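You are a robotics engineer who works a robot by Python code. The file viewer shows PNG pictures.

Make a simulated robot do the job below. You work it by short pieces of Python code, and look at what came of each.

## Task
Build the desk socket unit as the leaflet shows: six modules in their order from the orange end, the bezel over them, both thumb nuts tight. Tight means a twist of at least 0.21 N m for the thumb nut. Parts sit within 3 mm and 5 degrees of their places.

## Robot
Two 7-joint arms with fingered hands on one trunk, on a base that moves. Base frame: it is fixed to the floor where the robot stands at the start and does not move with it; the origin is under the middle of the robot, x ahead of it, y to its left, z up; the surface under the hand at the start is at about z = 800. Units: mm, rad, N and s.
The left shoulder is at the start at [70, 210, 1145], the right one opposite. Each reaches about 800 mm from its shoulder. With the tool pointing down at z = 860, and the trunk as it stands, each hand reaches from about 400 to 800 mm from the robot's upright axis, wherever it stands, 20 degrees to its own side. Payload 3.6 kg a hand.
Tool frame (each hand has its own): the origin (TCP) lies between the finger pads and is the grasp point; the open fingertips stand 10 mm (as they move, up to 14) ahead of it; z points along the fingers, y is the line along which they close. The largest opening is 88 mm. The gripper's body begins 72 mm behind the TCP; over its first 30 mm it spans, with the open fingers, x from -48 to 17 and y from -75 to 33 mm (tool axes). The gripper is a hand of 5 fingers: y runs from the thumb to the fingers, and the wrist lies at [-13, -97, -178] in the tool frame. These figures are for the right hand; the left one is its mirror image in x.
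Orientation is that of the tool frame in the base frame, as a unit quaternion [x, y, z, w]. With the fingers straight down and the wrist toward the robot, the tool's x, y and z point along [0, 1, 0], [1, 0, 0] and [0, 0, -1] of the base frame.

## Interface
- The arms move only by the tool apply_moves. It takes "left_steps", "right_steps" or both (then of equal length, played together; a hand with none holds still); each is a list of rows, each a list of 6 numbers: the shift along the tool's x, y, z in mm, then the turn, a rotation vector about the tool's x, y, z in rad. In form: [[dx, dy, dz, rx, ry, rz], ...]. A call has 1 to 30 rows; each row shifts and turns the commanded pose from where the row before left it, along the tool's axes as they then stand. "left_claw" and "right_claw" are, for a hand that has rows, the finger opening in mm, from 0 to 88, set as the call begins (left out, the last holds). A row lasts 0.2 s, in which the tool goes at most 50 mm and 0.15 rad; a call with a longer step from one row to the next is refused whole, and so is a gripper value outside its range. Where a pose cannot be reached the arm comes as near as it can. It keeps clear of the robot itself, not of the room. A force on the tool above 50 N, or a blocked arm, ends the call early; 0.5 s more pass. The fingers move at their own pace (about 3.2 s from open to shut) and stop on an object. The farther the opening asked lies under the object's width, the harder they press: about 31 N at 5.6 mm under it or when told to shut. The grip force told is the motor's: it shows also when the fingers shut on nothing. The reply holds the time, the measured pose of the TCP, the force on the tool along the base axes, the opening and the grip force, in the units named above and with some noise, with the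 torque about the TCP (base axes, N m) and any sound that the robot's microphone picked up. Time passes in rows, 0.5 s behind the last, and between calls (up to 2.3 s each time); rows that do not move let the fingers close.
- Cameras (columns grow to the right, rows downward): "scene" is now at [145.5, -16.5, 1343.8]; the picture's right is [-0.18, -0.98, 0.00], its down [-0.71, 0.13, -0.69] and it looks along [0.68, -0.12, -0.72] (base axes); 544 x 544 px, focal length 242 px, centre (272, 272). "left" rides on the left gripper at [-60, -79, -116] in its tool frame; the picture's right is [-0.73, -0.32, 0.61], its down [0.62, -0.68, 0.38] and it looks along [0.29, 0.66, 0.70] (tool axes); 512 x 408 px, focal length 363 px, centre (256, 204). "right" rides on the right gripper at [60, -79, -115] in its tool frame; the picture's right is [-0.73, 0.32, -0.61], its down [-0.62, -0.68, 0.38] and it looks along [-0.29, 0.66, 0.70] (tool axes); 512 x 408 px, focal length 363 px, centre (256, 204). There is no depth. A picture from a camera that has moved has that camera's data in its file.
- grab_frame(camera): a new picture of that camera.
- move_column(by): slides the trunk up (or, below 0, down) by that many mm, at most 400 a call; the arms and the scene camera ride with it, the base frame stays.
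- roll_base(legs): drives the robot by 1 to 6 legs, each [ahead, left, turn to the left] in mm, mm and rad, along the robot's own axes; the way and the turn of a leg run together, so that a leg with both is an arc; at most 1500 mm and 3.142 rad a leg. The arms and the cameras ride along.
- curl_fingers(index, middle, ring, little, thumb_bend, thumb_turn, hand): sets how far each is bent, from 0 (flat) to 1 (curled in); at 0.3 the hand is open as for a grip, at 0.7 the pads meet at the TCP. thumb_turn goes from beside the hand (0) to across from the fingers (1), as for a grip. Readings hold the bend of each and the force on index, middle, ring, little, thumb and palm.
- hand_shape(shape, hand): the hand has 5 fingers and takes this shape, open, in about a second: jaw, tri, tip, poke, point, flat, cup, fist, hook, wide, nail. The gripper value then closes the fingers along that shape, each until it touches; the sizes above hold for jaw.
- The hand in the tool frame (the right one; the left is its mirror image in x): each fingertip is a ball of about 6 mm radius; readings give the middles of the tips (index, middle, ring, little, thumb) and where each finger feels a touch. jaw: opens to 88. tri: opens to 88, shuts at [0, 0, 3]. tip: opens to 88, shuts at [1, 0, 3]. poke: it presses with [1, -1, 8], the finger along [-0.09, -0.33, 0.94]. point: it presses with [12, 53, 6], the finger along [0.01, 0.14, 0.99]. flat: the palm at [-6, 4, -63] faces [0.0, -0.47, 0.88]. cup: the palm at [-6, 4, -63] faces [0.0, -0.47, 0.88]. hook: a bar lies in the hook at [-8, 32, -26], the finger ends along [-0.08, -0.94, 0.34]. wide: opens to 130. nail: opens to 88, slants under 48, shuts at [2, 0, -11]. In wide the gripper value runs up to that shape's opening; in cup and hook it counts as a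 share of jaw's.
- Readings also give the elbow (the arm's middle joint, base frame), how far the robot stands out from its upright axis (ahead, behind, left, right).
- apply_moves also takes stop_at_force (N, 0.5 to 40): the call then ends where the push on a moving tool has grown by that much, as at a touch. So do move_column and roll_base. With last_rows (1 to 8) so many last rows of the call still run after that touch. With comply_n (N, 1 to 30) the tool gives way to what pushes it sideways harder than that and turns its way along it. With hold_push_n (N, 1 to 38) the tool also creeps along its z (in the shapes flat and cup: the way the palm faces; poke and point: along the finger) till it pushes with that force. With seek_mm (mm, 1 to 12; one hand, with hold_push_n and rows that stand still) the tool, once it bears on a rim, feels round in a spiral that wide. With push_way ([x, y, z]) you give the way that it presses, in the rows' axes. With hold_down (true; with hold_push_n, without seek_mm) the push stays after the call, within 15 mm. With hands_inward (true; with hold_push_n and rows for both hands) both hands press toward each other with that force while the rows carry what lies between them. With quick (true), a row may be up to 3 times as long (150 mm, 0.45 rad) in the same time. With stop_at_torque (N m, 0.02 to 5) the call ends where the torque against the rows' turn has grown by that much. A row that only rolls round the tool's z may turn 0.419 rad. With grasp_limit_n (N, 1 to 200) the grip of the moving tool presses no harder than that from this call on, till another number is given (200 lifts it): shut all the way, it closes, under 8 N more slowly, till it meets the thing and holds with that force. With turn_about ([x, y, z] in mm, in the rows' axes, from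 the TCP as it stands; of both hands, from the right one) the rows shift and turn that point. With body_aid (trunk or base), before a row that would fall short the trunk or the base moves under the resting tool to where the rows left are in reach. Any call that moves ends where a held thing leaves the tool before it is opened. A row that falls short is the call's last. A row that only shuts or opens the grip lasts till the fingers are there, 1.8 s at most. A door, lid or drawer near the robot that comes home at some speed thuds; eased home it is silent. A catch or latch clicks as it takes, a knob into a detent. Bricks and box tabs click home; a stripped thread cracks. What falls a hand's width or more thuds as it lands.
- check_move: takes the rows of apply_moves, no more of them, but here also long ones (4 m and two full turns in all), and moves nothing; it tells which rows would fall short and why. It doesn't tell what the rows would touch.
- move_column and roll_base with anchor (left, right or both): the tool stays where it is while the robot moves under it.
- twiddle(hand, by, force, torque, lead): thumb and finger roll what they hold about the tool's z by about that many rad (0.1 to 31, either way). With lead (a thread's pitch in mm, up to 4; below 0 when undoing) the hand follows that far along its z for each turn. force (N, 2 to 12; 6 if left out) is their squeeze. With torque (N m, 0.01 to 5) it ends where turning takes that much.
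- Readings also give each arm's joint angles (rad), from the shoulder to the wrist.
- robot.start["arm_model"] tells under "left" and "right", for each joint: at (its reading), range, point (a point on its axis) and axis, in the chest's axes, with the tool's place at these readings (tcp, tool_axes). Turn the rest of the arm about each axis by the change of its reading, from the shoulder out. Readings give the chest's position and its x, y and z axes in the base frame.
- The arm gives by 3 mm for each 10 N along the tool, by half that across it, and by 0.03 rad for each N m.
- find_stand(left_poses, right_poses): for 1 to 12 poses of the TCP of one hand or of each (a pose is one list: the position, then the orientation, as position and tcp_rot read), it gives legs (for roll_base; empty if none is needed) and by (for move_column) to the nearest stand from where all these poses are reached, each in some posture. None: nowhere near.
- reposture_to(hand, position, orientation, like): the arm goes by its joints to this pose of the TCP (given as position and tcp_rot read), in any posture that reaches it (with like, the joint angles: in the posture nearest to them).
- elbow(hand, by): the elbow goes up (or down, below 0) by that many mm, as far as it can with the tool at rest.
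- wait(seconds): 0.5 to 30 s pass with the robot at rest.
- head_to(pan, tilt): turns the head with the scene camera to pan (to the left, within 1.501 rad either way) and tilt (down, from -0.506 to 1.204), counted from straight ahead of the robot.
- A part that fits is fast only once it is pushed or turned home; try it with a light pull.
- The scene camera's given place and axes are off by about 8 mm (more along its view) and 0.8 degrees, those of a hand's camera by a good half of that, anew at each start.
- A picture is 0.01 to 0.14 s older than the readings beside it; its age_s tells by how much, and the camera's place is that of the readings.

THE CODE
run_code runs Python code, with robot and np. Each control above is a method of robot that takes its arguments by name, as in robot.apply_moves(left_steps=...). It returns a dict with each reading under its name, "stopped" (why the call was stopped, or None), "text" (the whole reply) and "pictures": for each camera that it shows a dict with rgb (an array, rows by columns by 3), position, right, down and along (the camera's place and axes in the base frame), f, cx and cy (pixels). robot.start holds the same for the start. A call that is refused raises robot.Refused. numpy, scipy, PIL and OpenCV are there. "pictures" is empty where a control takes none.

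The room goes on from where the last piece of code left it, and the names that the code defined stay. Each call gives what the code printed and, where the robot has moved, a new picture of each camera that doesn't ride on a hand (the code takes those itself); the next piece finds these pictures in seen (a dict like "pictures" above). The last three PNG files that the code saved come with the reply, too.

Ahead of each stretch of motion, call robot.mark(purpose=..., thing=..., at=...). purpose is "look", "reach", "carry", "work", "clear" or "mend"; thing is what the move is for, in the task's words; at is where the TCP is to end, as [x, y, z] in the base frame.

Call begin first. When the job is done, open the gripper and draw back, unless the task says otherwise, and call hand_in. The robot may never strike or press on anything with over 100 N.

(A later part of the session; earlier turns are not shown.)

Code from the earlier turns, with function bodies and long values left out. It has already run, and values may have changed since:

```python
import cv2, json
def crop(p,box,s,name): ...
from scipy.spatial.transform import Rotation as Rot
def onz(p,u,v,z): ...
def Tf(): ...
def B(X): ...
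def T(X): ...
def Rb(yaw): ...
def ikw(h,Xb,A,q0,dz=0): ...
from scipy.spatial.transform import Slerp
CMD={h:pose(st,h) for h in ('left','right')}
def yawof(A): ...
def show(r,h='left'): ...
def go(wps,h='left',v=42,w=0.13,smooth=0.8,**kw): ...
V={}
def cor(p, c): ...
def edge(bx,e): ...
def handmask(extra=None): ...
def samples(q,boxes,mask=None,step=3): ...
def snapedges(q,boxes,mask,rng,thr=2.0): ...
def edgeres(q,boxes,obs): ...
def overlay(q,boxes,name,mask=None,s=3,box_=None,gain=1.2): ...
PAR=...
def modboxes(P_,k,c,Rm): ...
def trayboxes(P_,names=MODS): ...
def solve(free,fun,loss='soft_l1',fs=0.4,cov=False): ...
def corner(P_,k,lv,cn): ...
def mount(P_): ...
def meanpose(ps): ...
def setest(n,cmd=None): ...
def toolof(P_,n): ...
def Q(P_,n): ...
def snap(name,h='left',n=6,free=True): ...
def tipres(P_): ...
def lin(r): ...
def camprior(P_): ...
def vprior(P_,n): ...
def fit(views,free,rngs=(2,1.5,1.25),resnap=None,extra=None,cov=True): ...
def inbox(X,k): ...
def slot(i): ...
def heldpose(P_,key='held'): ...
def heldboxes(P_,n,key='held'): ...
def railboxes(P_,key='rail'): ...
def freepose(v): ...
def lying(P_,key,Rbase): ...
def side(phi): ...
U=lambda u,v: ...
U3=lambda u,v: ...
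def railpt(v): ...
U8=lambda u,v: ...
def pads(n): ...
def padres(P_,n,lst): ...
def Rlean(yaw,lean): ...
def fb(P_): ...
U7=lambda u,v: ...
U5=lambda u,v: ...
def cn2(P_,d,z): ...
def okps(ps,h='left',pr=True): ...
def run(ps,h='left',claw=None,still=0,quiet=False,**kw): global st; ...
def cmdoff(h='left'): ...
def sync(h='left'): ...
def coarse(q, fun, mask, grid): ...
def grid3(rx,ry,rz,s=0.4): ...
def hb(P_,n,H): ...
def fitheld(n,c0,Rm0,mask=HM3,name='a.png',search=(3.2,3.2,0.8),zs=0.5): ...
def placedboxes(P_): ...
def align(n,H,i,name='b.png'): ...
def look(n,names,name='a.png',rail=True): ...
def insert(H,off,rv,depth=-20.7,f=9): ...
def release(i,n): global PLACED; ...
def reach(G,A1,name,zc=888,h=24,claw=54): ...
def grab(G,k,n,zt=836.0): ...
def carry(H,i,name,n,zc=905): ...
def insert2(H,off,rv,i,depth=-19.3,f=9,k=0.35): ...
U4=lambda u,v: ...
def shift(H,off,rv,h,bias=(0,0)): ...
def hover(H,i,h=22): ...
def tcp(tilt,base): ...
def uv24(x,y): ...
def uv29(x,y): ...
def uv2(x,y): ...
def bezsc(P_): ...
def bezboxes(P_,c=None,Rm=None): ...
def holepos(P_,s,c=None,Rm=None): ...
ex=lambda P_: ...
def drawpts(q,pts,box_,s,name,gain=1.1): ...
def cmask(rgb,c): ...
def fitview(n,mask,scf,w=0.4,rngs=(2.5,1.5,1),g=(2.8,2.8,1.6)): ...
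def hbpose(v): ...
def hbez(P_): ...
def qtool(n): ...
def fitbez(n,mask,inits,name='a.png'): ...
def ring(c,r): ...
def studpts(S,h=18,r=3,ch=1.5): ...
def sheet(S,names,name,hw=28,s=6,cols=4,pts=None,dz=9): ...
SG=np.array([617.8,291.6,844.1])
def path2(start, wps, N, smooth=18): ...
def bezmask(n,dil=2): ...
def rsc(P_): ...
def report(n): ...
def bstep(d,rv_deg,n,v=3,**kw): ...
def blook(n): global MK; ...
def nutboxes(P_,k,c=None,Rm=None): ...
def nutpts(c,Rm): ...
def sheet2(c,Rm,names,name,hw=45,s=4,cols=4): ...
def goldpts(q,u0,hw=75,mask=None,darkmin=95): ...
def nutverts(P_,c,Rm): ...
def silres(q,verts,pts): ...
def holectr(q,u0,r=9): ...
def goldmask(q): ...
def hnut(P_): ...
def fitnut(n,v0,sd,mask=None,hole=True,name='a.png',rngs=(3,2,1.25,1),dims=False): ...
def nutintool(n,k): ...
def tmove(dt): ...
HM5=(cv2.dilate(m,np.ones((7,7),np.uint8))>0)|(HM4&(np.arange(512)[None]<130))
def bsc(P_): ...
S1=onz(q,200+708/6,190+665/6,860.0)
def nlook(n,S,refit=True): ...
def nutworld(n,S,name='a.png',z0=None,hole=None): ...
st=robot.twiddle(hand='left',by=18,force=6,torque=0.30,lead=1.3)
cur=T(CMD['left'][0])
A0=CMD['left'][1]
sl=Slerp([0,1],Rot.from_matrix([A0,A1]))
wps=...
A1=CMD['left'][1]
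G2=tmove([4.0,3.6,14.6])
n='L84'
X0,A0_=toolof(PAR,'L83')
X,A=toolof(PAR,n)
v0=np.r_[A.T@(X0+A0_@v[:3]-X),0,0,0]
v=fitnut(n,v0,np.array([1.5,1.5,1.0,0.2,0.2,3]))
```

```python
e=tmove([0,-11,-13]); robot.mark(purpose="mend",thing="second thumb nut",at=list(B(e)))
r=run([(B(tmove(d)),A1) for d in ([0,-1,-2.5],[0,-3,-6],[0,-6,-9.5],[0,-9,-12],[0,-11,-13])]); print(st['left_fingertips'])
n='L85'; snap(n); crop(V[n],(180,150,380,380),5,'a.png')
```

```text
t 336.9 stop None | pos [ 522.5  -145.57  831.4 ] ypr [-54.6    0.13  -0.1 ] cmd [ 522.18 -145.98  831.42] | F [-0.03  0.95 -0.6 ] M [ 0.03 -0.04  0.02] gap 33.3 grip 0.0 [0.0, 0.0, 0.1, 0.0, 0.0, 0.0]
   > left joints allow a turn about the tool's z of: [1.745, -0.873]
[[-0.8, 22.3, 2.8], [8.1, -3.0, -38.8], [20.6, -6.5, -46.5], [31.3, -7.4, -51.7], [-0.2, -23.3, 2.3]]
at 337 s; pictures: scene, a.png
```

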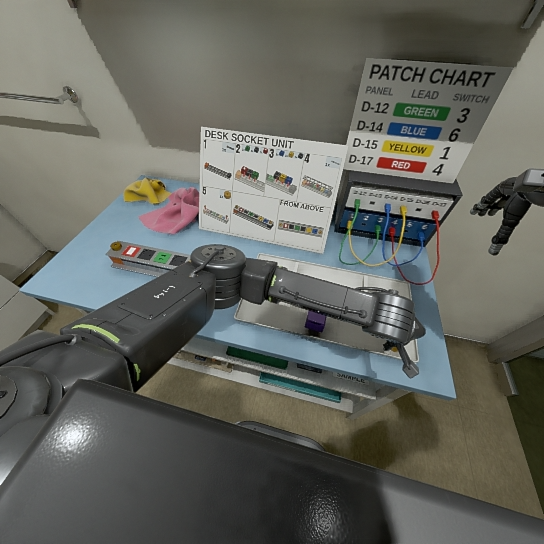

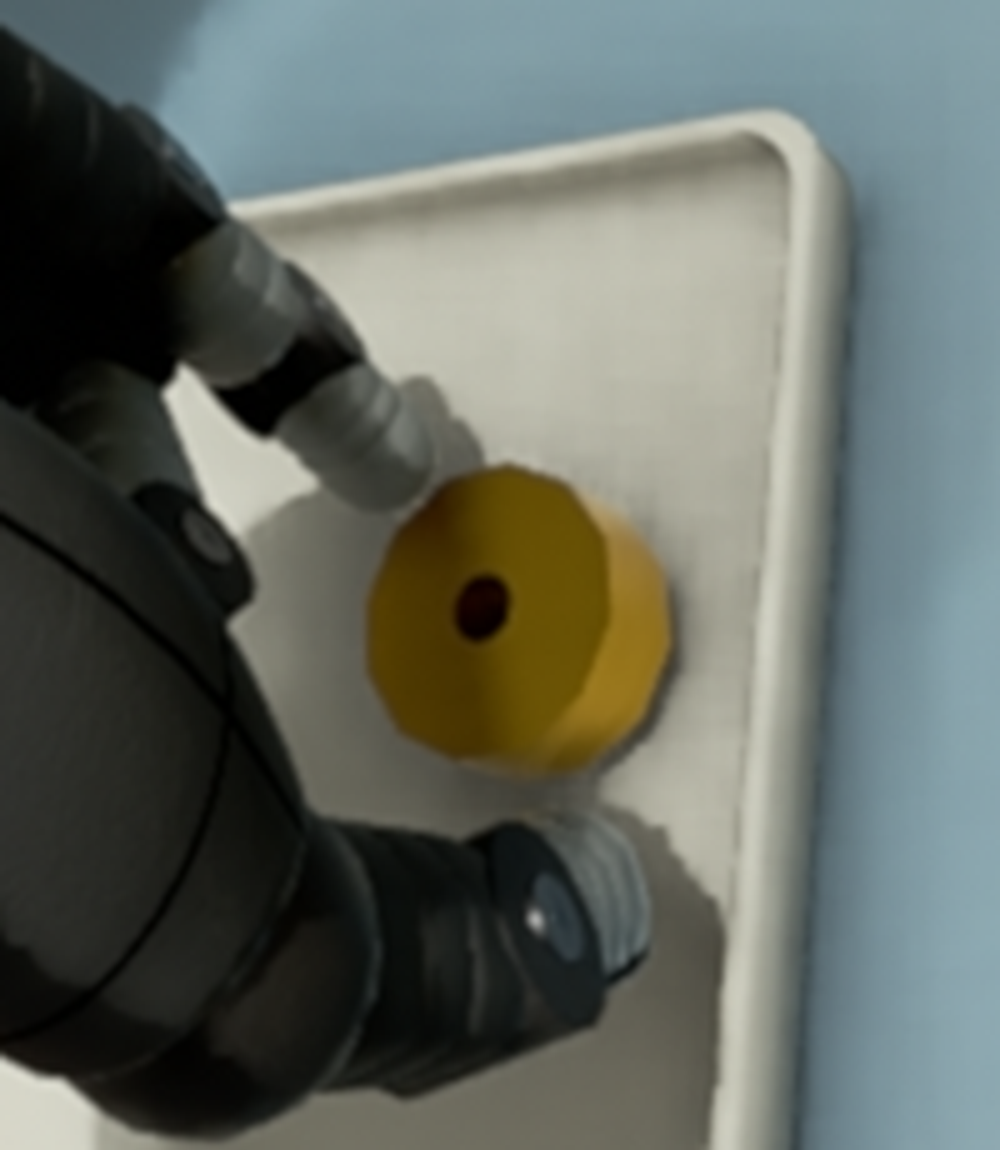

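```python
n='L85'; hc=(180+483/5,150+607/5); c0=onz(qtool(n),*hc,13.0); print(c0)
v=fitnut(n,np.r_[c0,0,0,0],np.array([1.5,1.5,1.0,0.2,0.2,8]),hole=hc,name='b.png')
A1n=CMD['left'][1]@Rot.from_rotvec([0,0,np.radians(v[5])]).as_matrix()
G2=tmove([v[0],v[1]+0.3,v[2]+1.3]); w1=tmove([v[0],v[1]+0.3,1.0]); print(G2,yawof(A1n))
robot.mark(purpose="reach",thing="second thumb nut",at=list(B(G2)))
r=go([(w1,A1n),(G2,A1n)],v=6,smooth=0.3,claw=43); print(st['left_fingertips']); A1=A1n
n='L86'; snap(n); X0,A0_=toolof(PAR,'L85'); X,A=toolof(PAR,n); v0=np.r_[A.T@(X0+A0_@v[:3]-X),0,0,0]; print(v0,X)
v=fitnut(n,v0,np.array([1.5,1.5,1.0,0.2,0.2,3]))
```

```text
[ 1.12  7.88 13.  ]
hn [ 1.07  7.66 12.86 -0.12  0.02 -6.33] +- [0.12 0.17 0.28 0.18 0.18 1.  ]
n 173 median 0.11740687679382956 rms 0.5926125413305893
[ 527.67 -151.84  817.26] [-48.22   0.     0.  ]
t 338.3 stop None | pos [ 529.19 -153.14  817.6 ] ypr [-48.57   0.54   0.22] cmd [ 527.67 -151.84  817.26] | F [ 0.86 -0.32  0.8 ] M [ 0.02 -0.    0.  ] gap 41.7 grip 0.1 [0.0, 0.0, 0.0, 0.0, 0.6, 0.0]
   > left_touch: [-, -, -, -, [-2.0, -34.1, 5.9]]
   > left joints allow a turn about the tool's z of: [1.745, -0.873]
[[-0.3, 26.4, 3.1], [8.1, -3.0, -38.8], [20.6, -6.5, -46.5], [31.3, -7.4, -51.7], [1.1, -27.7, 2.0]]
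[ 0.6  -1.43 -1.22  0.    0.    0.  ] [ 528.35 -152.52  817.58]
hn [-0.23 -1.05 -1.16  0.15 -0.07 -0.67] +- [0.1  0.12 0.2  0.16 0.17 0.75]
n 183 median 0.11565399979491098 rms 0.5076449947094446
at 338 s; pictures: scene, b.png, a.png
```

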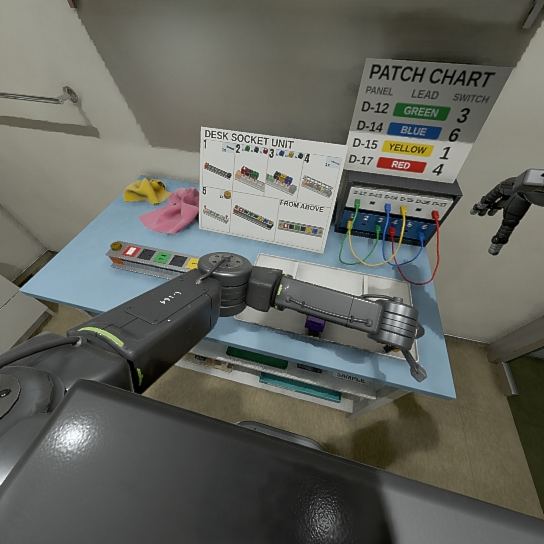

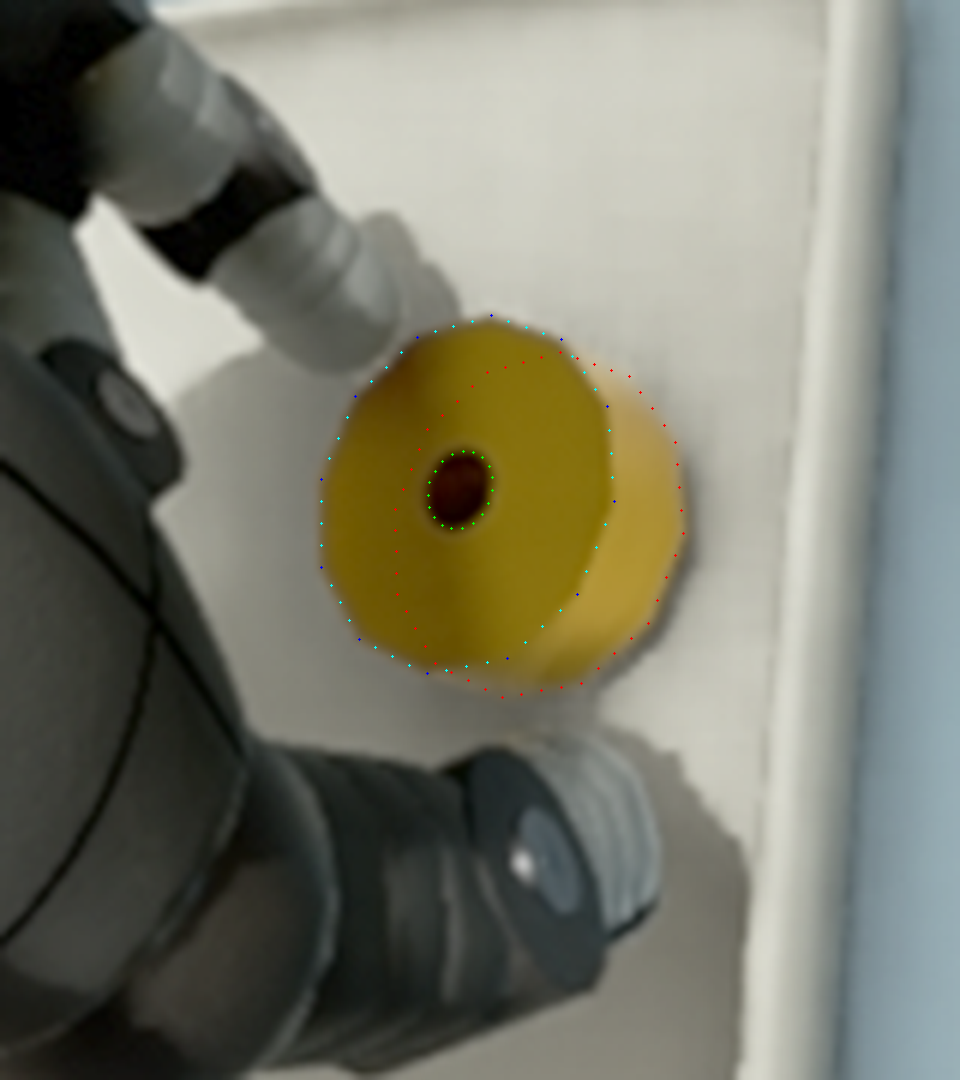

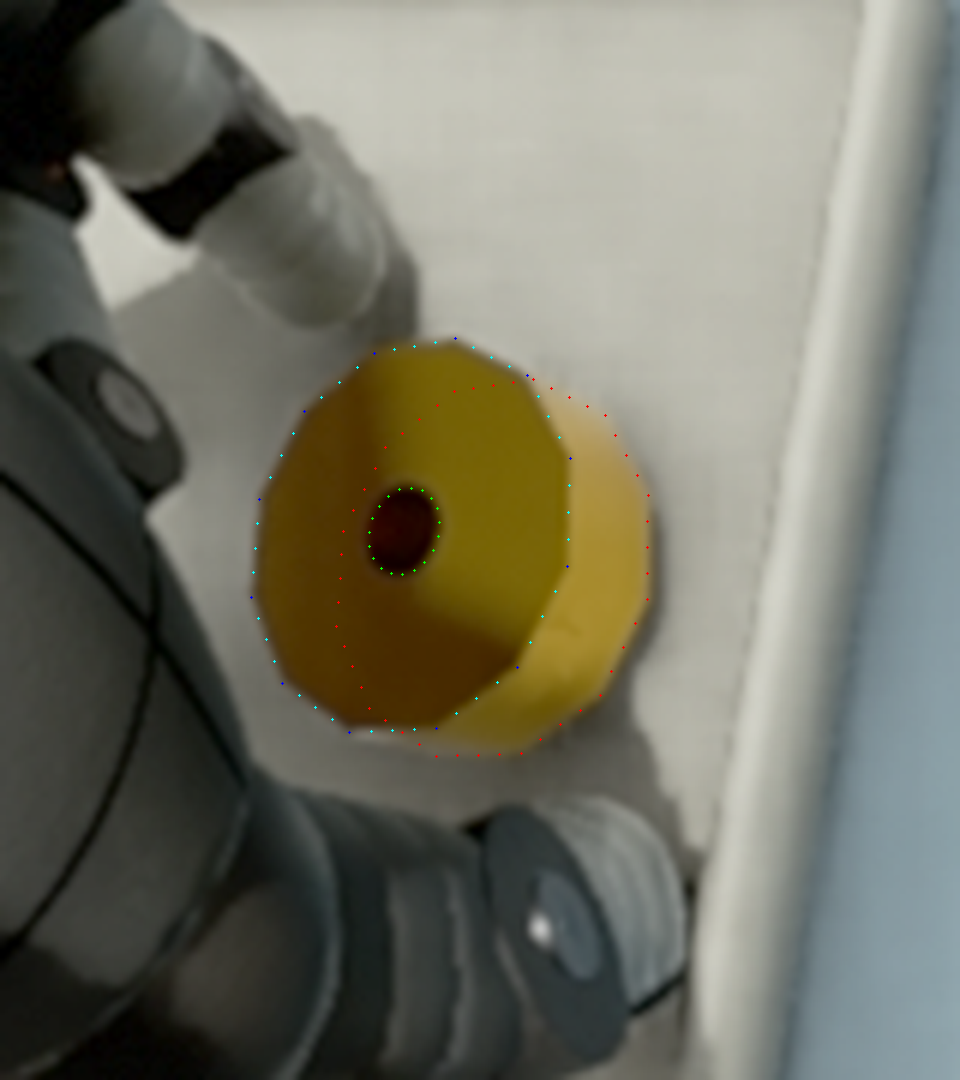

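```python
r=run([],claw=0,still=1,grasp_limit_n=7.8); print(st['left_fingertips'])
n='L87'; snap(n); v=fitnut(n,v+[0,1.2,0,0,0,0],np.array([1.5,1.5,0.7,2,2,3]),name='c.png')
assert 20<st['left_finger_gap']<25 and abs(v[3])<3 and abs(v[4])<3 and abs(v[0])<1.5
# orientation of the tracked pose from the last two readings
Am=Rot.from_matrix([V['L86']['tool'][1],V['L87']['tool'][1],CMD['left'][1],CMD['left'][1]]).mean().as_matrix(); CMD['left']=(CMD['left'][0],Am); print(sync())
cur=T(CMD['left'][0]); A0=CMD['left'][1]; A2=Rb(12); sl=Slerp([0,1],Rot.from_matrix([A0,A2]))
ST=SG+[0,0,17]
robot.mark(purpose="carry",thing="second thumb nut",at=list(B(ST+[0,0,4])))
wps=[(cur+[0,0,36],A0),(cur+[10,45,76],sl(0.05).as_matrix()),(ST+[-9,-45,54],sl(0.95).as_matrix()),(ST+[0,0,49],A2),(ST+[0,0,40],A2)]
r=run(path2(CMD['left'],wps,18)); print(st['left_fingertips'],st['left_joint angles'])
print(sync())
n='L88'; snap(n,free=False)
v=fitnut(n,v,np.array([1,1,0.7,3,5,3]),hole=False)
X,A=toolof(PAR,n); print(X,yawof(Tf()@A))
X,A=fitview(n,HM5,bsc,w=0.6,rngs=(2,1.5,1)); print(X,yawof(Tf()@A))
drawpts(Q(PAR,n),studpts(SG+[0,0,4.5],11.5,2.95,1)+[(np.concatenate([np.linspace(*edge(b,e),20) for b in bezboxes(PAR).values() for e in b['edges'] if e%2]),(0,255,255))],(60,100,472,408),3.5,'b.png')
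```

```text
t 340.2 stop None | pos [ 529.04 -153.3   817.3 ] ypr [-48.57   0.2    0.16] cmd [ 527.67 -151.84  817.26] | F [0.04 0.76 0.  ] M [0.   0.   0.03] gap 24.5 grip 7.6 [7.2, 0.1, 0.1, 0.0, 7.0, 0.0]
   > left_mean force: [0.14, -0.15, 0.3]
   > left_touch: [[-0.5, 12.2, 3.1], -, -, -, [-0.9, -15.6, 2.0]]
   > right_mean force: [-0.04, 0.07, -0.14]
   > left joints allow a turn about the tool's z of: [1.745, -0.873]
[[-0.9, 15.7, 2.1], [7.7, -2.6, -44.1], [21.3, -6.3, -51.8], [29.9, -5.7, -55.5], [-0.3, -18.9, 2.0]]
hn [ 0.   -1.94 -1.55  0.53 -0.68  0.5 ] +- [0.13 0.19 0.3  0.36 0.31 0.85]
n 163 median 0.10172142495788675 rms 0.5505120360764297
[-0.41  0.18 -0.35]
t 345.1 stop None | pos [619.8  289.97 900.2 ] ypr [11.81 -0.1  -0.24] cmd [617.8 291.6 901.1] | F [ 0.63  0.02 -0.5 ] M [-0.01 -0.01  0.02] gap 24.4 grip 8.5 [7.3, 0.0, 0.1, 0.1, 7.3, 0.0]
   > left_touch: [[-0.8, 12.2, 3.2], -, -, -, [0.2, -15.3, 2.0]]
   > left joints allow a turn about the tool's z of: [2.793, -1.571]
[[-0.9, 15.7, 2.1], [7.3, -2.3, -49.6], [21.3, -4.3, -55.2], [31.3, -3.7, -58.2], [-0.3, -18.9, 2.0]] [1.737, 1.07, -2.021, 2.208, 0.766, -1.206, 1.585]
[ 0.83 -0.04 -0.28]
hn [ 0.25 -1.43 -0.94 -0.12 -1.06 -0.  ] +- [0.12 0.19 0.29 0.38 0.31 0.88]
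n 155 median 0.06300748401875372 rms 0.3183861687813542
[619.76 290.25 900.64] [11.87 -0.1  -0.29]
dL88 [ 0.59  0.76  0.89 -1.9   0.33 -3.28] +- [0.14 0.09 0.33 1.53 2.32 0.74]
n 363 median 0.3278511794724409 rms 0.7286846740402142
[620.35 291.01 901.53] [11.68 -0.06 -0.39]
at 345 s; pictures: scene, c.png, a.png, b.png
```

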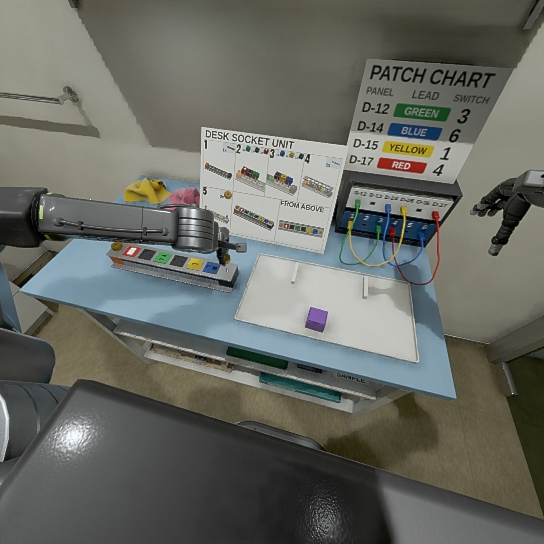

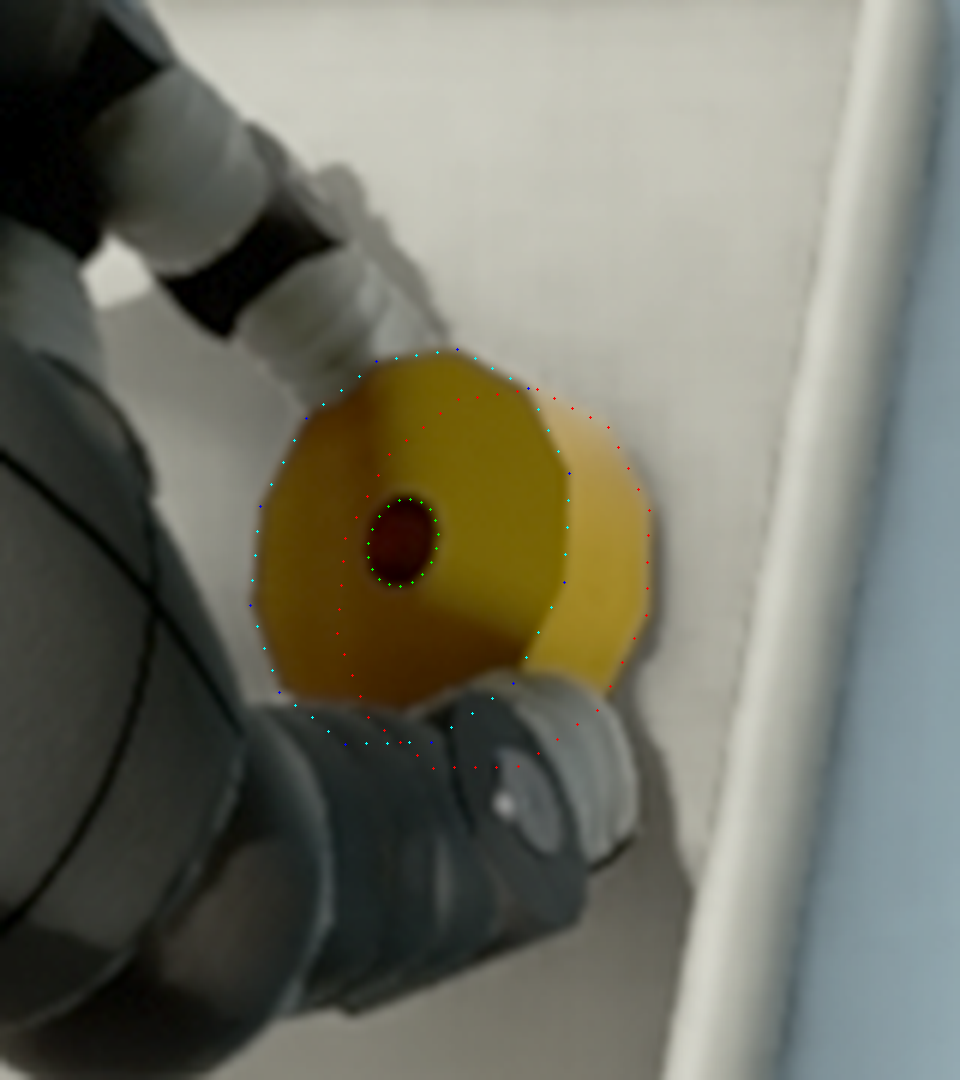

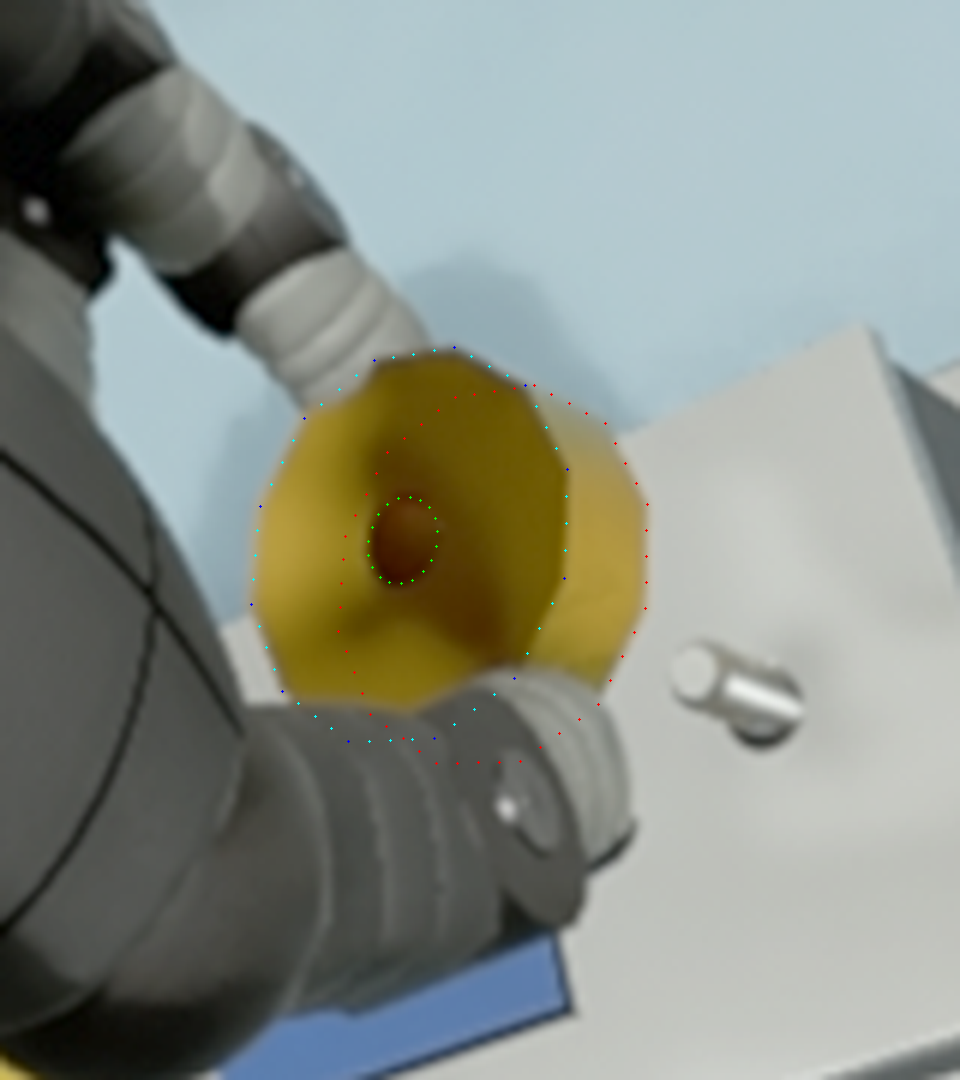

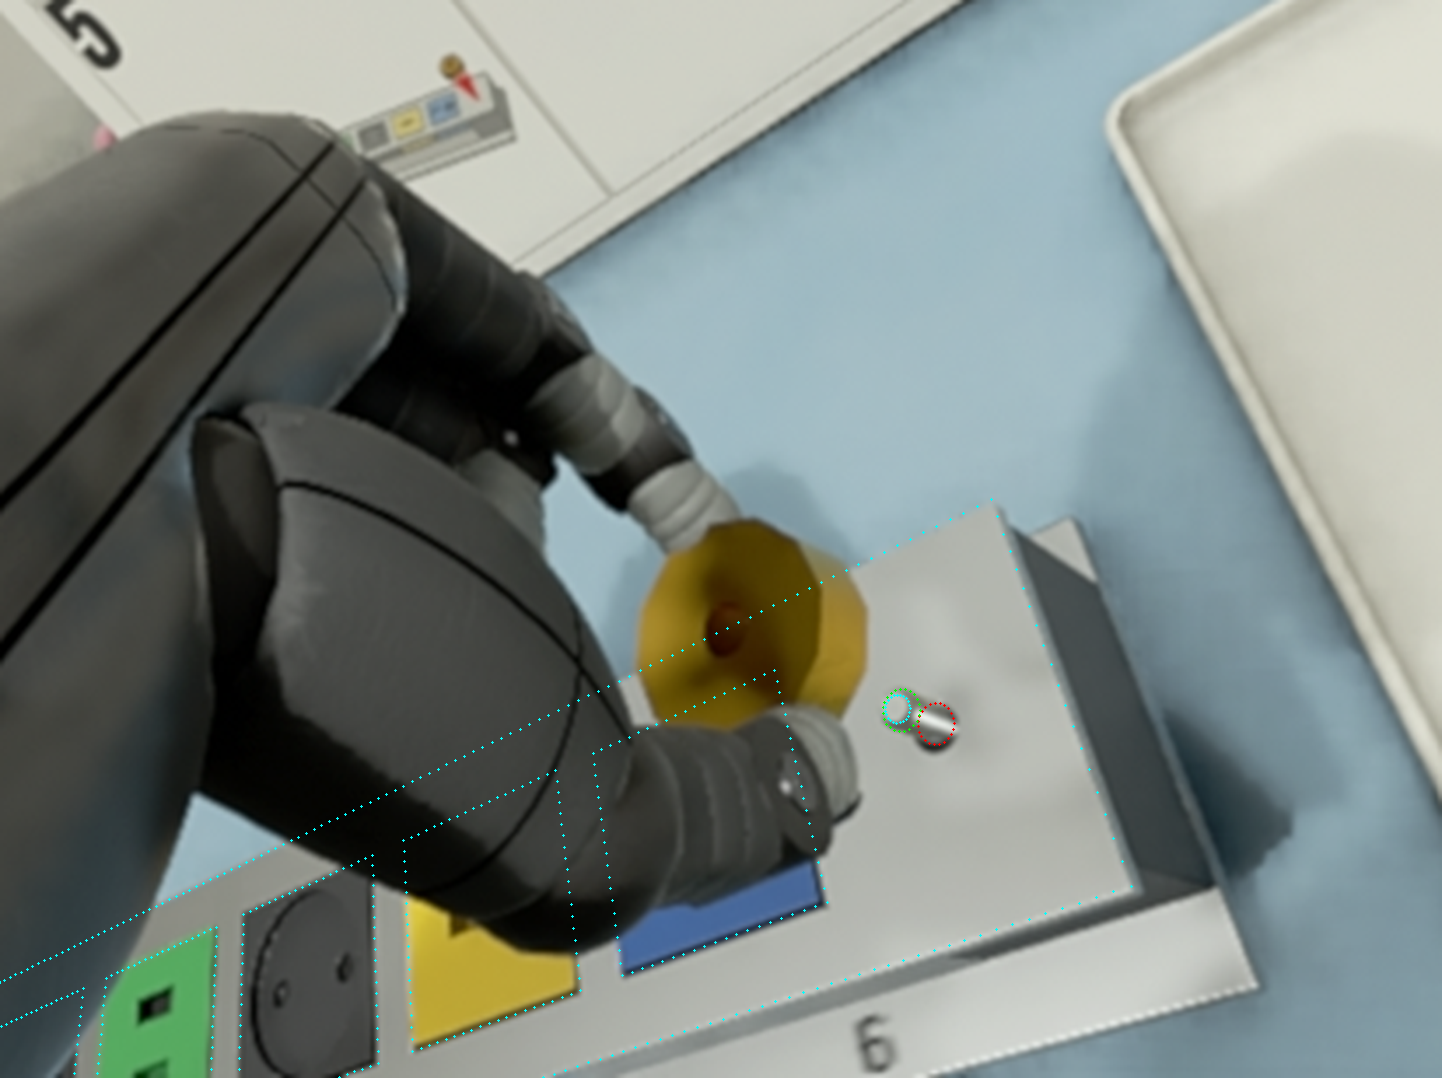

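```python
q=Q(PAR,'L88'); S2=onz(q,200+695/6,190+673/6,860.2); NC=np.array([-0.05,-1.65,12.65])
m=np.zeros((408,512),np.uint8); cv2.circle(m,(275,283),39,1,-1); cv2.circle(m,(288,322),22,1,-1); HM5=HM5|(m>0)
X,A=toolof(PAR,'L88'); d=X+A@NC-S2; cur=T(CMD['left'][0]); print(S2,d)
r=go([(cur-d*[0.8,0.8,0]+[0,0,-10],A2),(cur-d*[0.8,0.8,1]+[0,0,3.5],A2)],v=11,smooth=0.5)
d=nlook('L89',S2)
```

```text
[618.1  291.87 860.2 ] [ 0.67 -1.32 28.68]
t 346.4 stop None | pos [617.64 291.53 874.5 ] ypr [11.81 -0.1  -0.24] cmd [618.09 292.62 875.64] | F [-0.48  0.15  0.3 ] M [0.   0.02 0.02] gap 24.7 grip 7.7 [7.2, 0.0, 0.1, 0.0, 7.3, 0.0]
   > left_touch: [[-1.5, 11.8, 2.8], -, -, -, [-1.3, -14.9, 1.6]]
   > left joints allow a turn about the tool's z of: [0.873, -1.745]
dL89 [-0.08  0.51  1.15 -7.41 -1.35 -0.28] +- [0.11 0.1  0.39 2.19 2.31 0.76]
n 319 median 0.13369018963671908 rms 0.45623630836600293
tool [618.02 292.54 875.69] (read [618.1  292.03 874.54] ) [11.88 -0.07 -0.65] nut base - stud top [-1.64  0.14  2.84]
hn [-0.4  -1.7  -1.33 -0.02 -1.74 -1.65] +- [0.15 0.23 0.34 0.39 0.33 0.98]
n 156 median 0.12552434522084838 rms 0.5245331782457407
refit nut base - stud top [-1.56 -0.47  6.74] axis [-0.01  0.04  1.  ]
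at 346 s; pictures: scene, a.png, b.png
```

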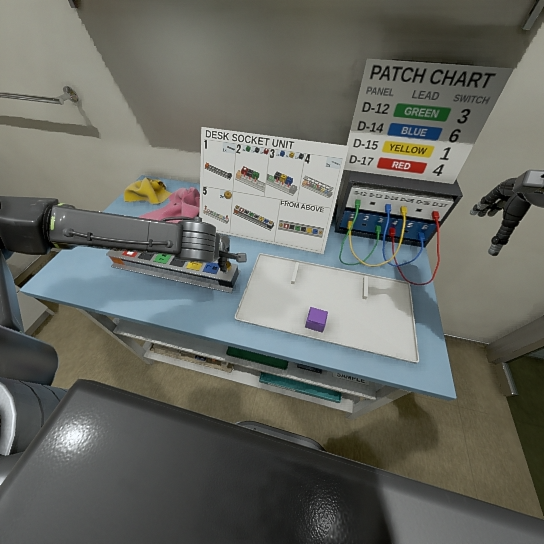

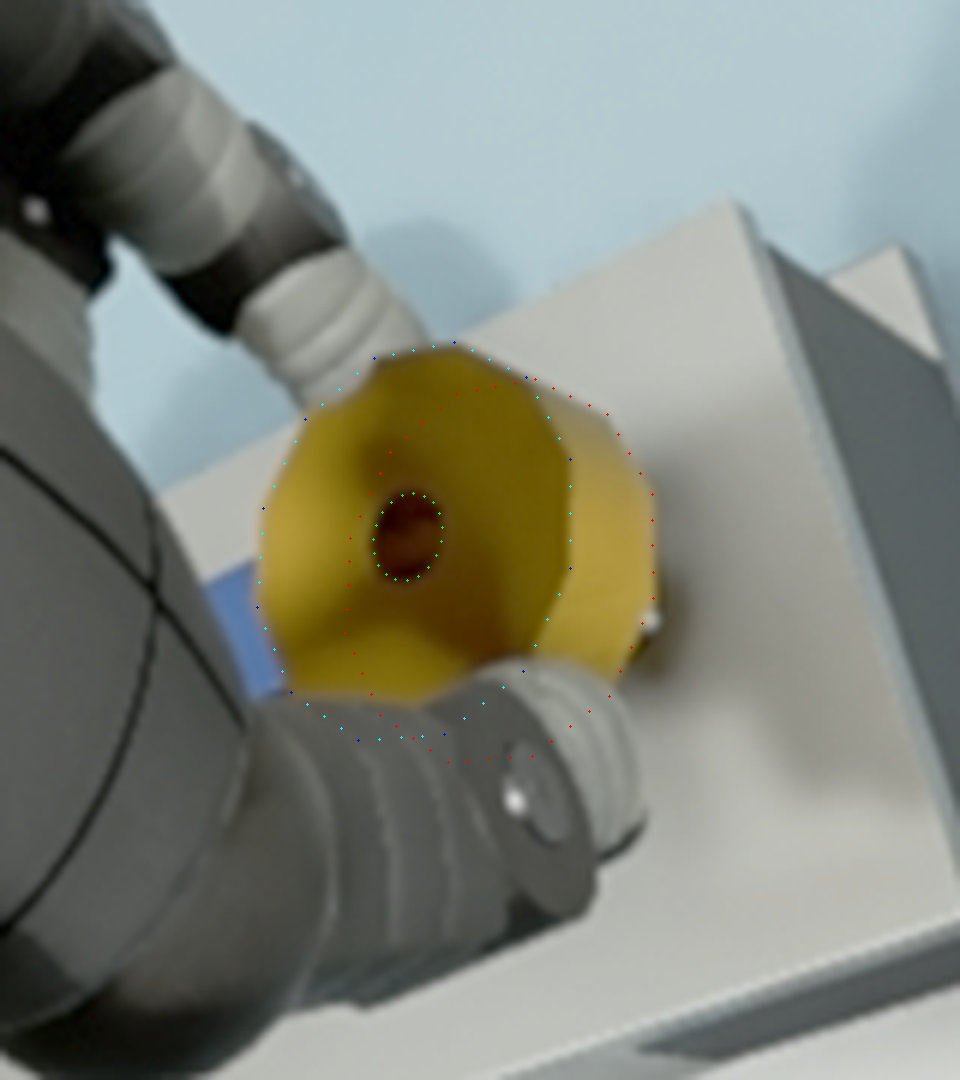

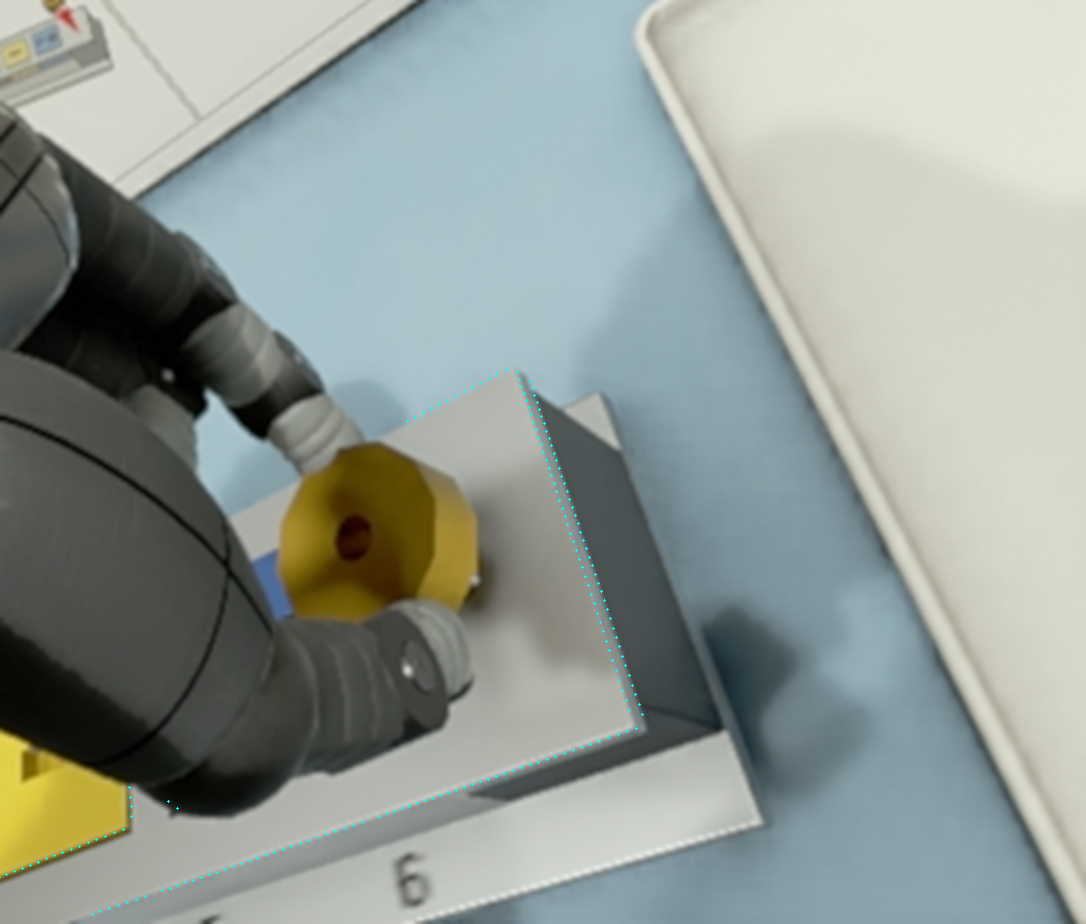

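```python
NC=np.array([-0.7,-1.65,12.6]); cur=T(CMD['left'][0])
r=run([(B(cur+[1.5,0.5,-1.0]),A2)])
d=nlook('L90',S2)
if np.hypot(d[0],d[1])<0.7:
    cur=T(CMD['left'][0])
    r=go([(cur-d*[0.7,0.7,1],A2),(cur-d*[0.7,0.7,1]-[0,0,7.5],A2)],v=2,smooth=0.3,stop_at_force=2.5)
    d=nlook('L91',S2)
```

```text
t 347.1 stop None | pos [618.94 292.64 872.6 ] ypr [11.81 -0.1  -0.24] cmd [619.59 293.12 874.64] | F [-0.43  0.59 -1.  ] M [ 0.    0.   -0.02] gap 24.7 grip 7.7 [7.3, 0.0, 0.0, 0.1, 7.3, 0.1]
   > left_touch: [[-0.7, 12.0, 2.6], -, -, -, [-0.4, -15.2, 1.6]]
   > left joints allow a turn about the tool's z of: [0.873, -1.745]
dL90 [ 0.17  0.32  0.52 -6.09 -0.11  0.67] +- [0.1  0.09 0.34 1.92 2.22 0.72]
n 317 median 0.06660038122016018 rms 0.41470827055621684
tool [619.74 293.25 873.85] (read [619.56 292.93 873.33] ) [11.93 -0.02 -0.54] nut base - stud top [0.19 0.24 1.06]
hn [-0.6  -2.06 -1.84  0.52 -1.93 -2.13] +- [0.15 0.24 0.35 0.39 0.32 0.92]
n 155 median 0.06969523579696799 rms 0.42035957210388386
refit nut base - stud top [-0.25 -0.06  5.41] axis [-0.    0.04  1.  ]
t 348.6 stop None | pos [618.81 292.7  866.3 ] ypr [11.81 -0.18 -0.31] cmd [619.46 292.96 866.08] | F [-0.9  -1.92 -0.2 ] M [-0.02  0.03 -0.01] gap 24.4 grip 7.7 [6.8, 0.0, 0.0, 0.0, 8.0, 0.0]
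   > left_touch: [[-1.3, 12.1, 3.2], -, -, -, [-1.0, -15.6, 2.4]]
   > left joints allow a turn about the tool's z of: [0.873, -1.745]
dL91 [ -0.15  -0.15   1.48 -11.03  -2.36  -0.8 ] +- [0.08 0.08 0.26 1.75 2.29 0.76]
n 318 median 0.07980540384937995 rms 0.46671216181870834
tool [618.89 292.65 867.83] (read [619.04 292.8  866.35] ) [11.83 -0.15 -0.9 ] nut base - stud top [-0.61 -0.43 -4.96]
hn [-0.51 -2.13 -1.79  0.85 -5.12 -1.41] +- [0.14 0.23 0.34 0.44 0.32 1.  ]
n 157 median 0.03638697497376727 rms 0.6004244859076481
refit nut base - stud top [-1.09 -1.18 -0.62] axis [-0.01  0.11  0.99]
at 349 s; pictures: scene, a.png, b.png
```

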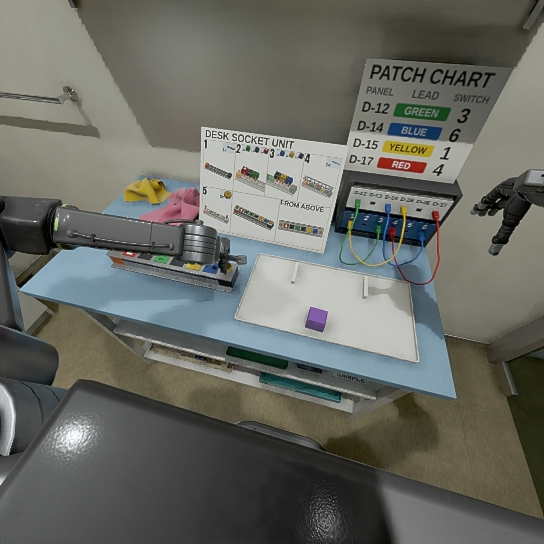

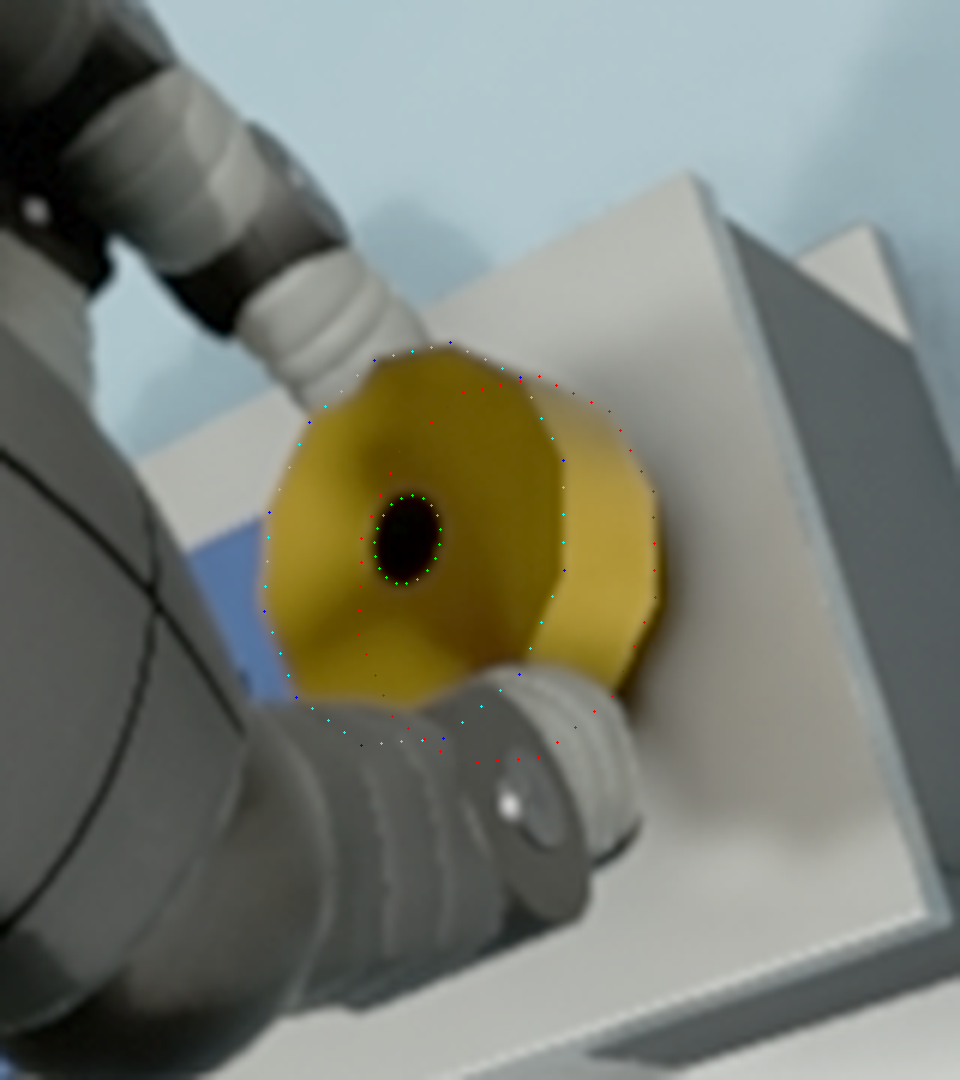

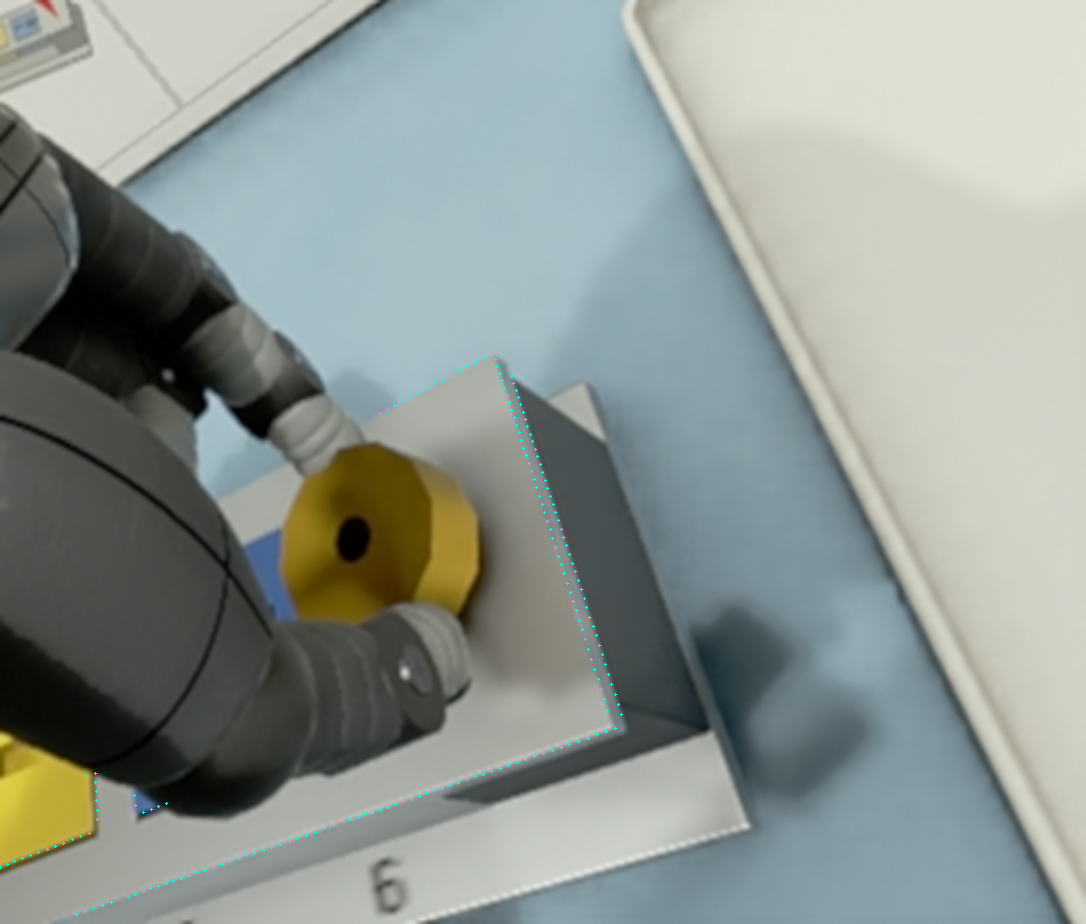

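```python
cur=T(CMD['left'][0])
r=run([(B(cur+[-0.6,-1.0,-0.4]),A2),(B(cur+[-0.7,-1.1,-1.6]),A2)],still=2,stop_at_force=3)
def bsc(P_):
    o=bezboxes(P_)
    for k in o:
        if k.startswith('bez'): o[k]['edges']=[e for e in o[k]['edges'] if e in (7,3,4,0,2)]
    return o
def nlook2(n):
    snap(n,free=False); X0,_=toolof(PAR,n); X,A=fitview(n,HM5,bsc,w=1.5,rngs=(2,1.5,1),g=None); print(X,'read',X0,yawof(Tf()@A)); return nutworld(n,S2)
w,c=nlook2('L92')
```

```text
t 349.5 stop None | pos [618.73 291.18 864.  ] ypr [11.89 -0.18 -0.31] cmd [618.76 291.86 864.48] | F [-0.73  1.12  0.8 ] M [-0.02 -0.01 -0.01] gap 24.4 grip 7.7 [7.1, 0.0, 0.0, 0.0, 7.7, 0.1]
   > left_mean force: [-0.3, 0.46, 0.54]
   > left_touch: [[0.2, 12.6, 2.6], -, -, -, [-0.4, -14.9, 1.6]]
   > right_mean force: [-0.33, 0.17, -0.16]
   > left joints allow a turn about the tool's z of: [0.873, -1.745]
dL92 [0.06 0.54 0.46 0.19 0.07 0.53] +- [0.06 0.19 0.2  0.92 0.99 0.62]
n 218 median 0.0724461186637545 rms 0.3542597526463093
[619.04 291.45 865.18] read [618.98 290.92 864.71] [11.93 -0.17 -0.32]
hn [ 0.12 -1.74 -1.6   0.57 -0.52 -0.75] +- [0.13 0.2  0.31 0.41 0.3  0.93]
n 154 median 0.15888371267765483 rms 0.478803928833301
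nut top [617.31 291.22 866.77] axis [0.   0.02 1.  ] flat yaw 12.682742954162464 | in tool [ 0.12 -1.74 -1.6 ]
at 350 s; pictures: scene, a.png
```

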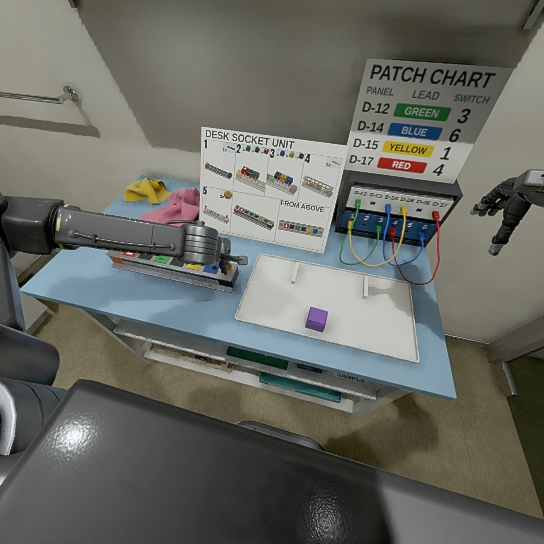

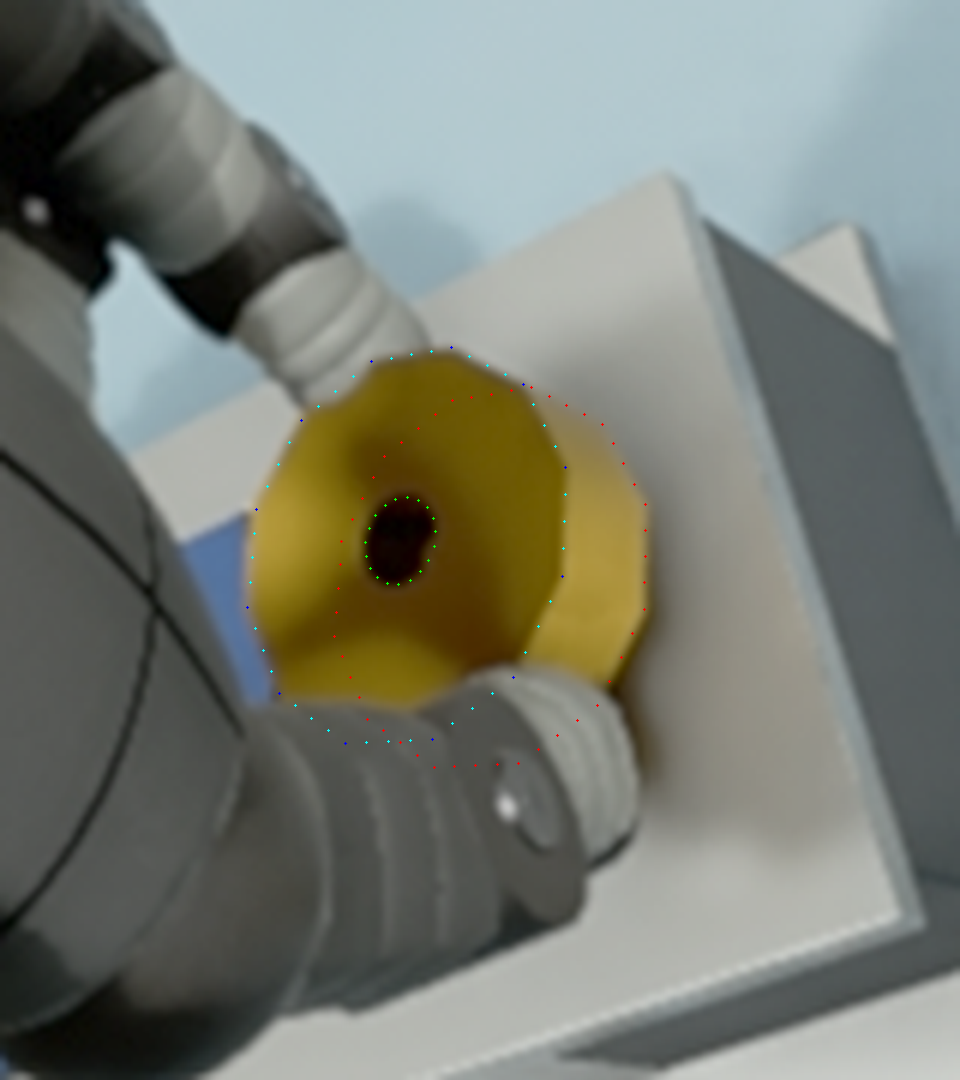

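```python
S2=np.array([617.5,291.4,860.2])
robot.mark(purpose="work",thing="second thumb nut",at=list(B(np.array([618,291.5,860.5]))))
st=robot.twiddle(hand='left',by=24,force=6,torque=0.1,lead=1.3); show(st); print(st['left_fingertips'],cmdoff())
w,c=nlook2('L93')
```

```text
t 408.8 stop None | pos [618.49 291.83 861.  ] ypr [11.81 -0.1  -0.24] cmd [618.76 291.86 864.48] | F [0.32 0.01 0.8 ] M [ 0.02 -0.    0.01] gap 28.9 grip 0.1 [0.1, 0.0, 0.0, 0.1, 0.0, 0.0]
   > fingers rolled: 19.286
   > strokes: 30
[[-9.2, 17.6, 3.0], [7.7, -2.2, -42.9], [21.0, -4.9, -49.9], [30.8, -5.7, -53.6], [6.9, -21.1, 2.1]] (array([ 0.29,  0.3 , -4.14]), array([0.54, 0.74, 0.35]))
dL93 [ 0.35 -0.49 -0.35 -0.87  0.05  1.07] +- [0.05 0.08 0.17 0.95 0.98 0.65]
n 254 median 0.26666992721545085 rms 0.36645537728718464
[619.33 291.54 860.7 ] read [618.98 292.03 861.05] [11.89 -0.13 -0.3 ]
hn [  0.67  -1.58  -1.35  -0.07   0.16 -11.87] +- [0.12 0.14 0.24 0.33 0.33 0.81]
n 172 median 0.09669421419908258 rms 0.5624871345999782
nut top [617.64 291.88 862.04] axis [-0.  0.  1.] flat yaw 23.754815890356163 | in tool [ 0.67 -1.58 -1.35]
at 409 s; pictures: scene, a.png
```

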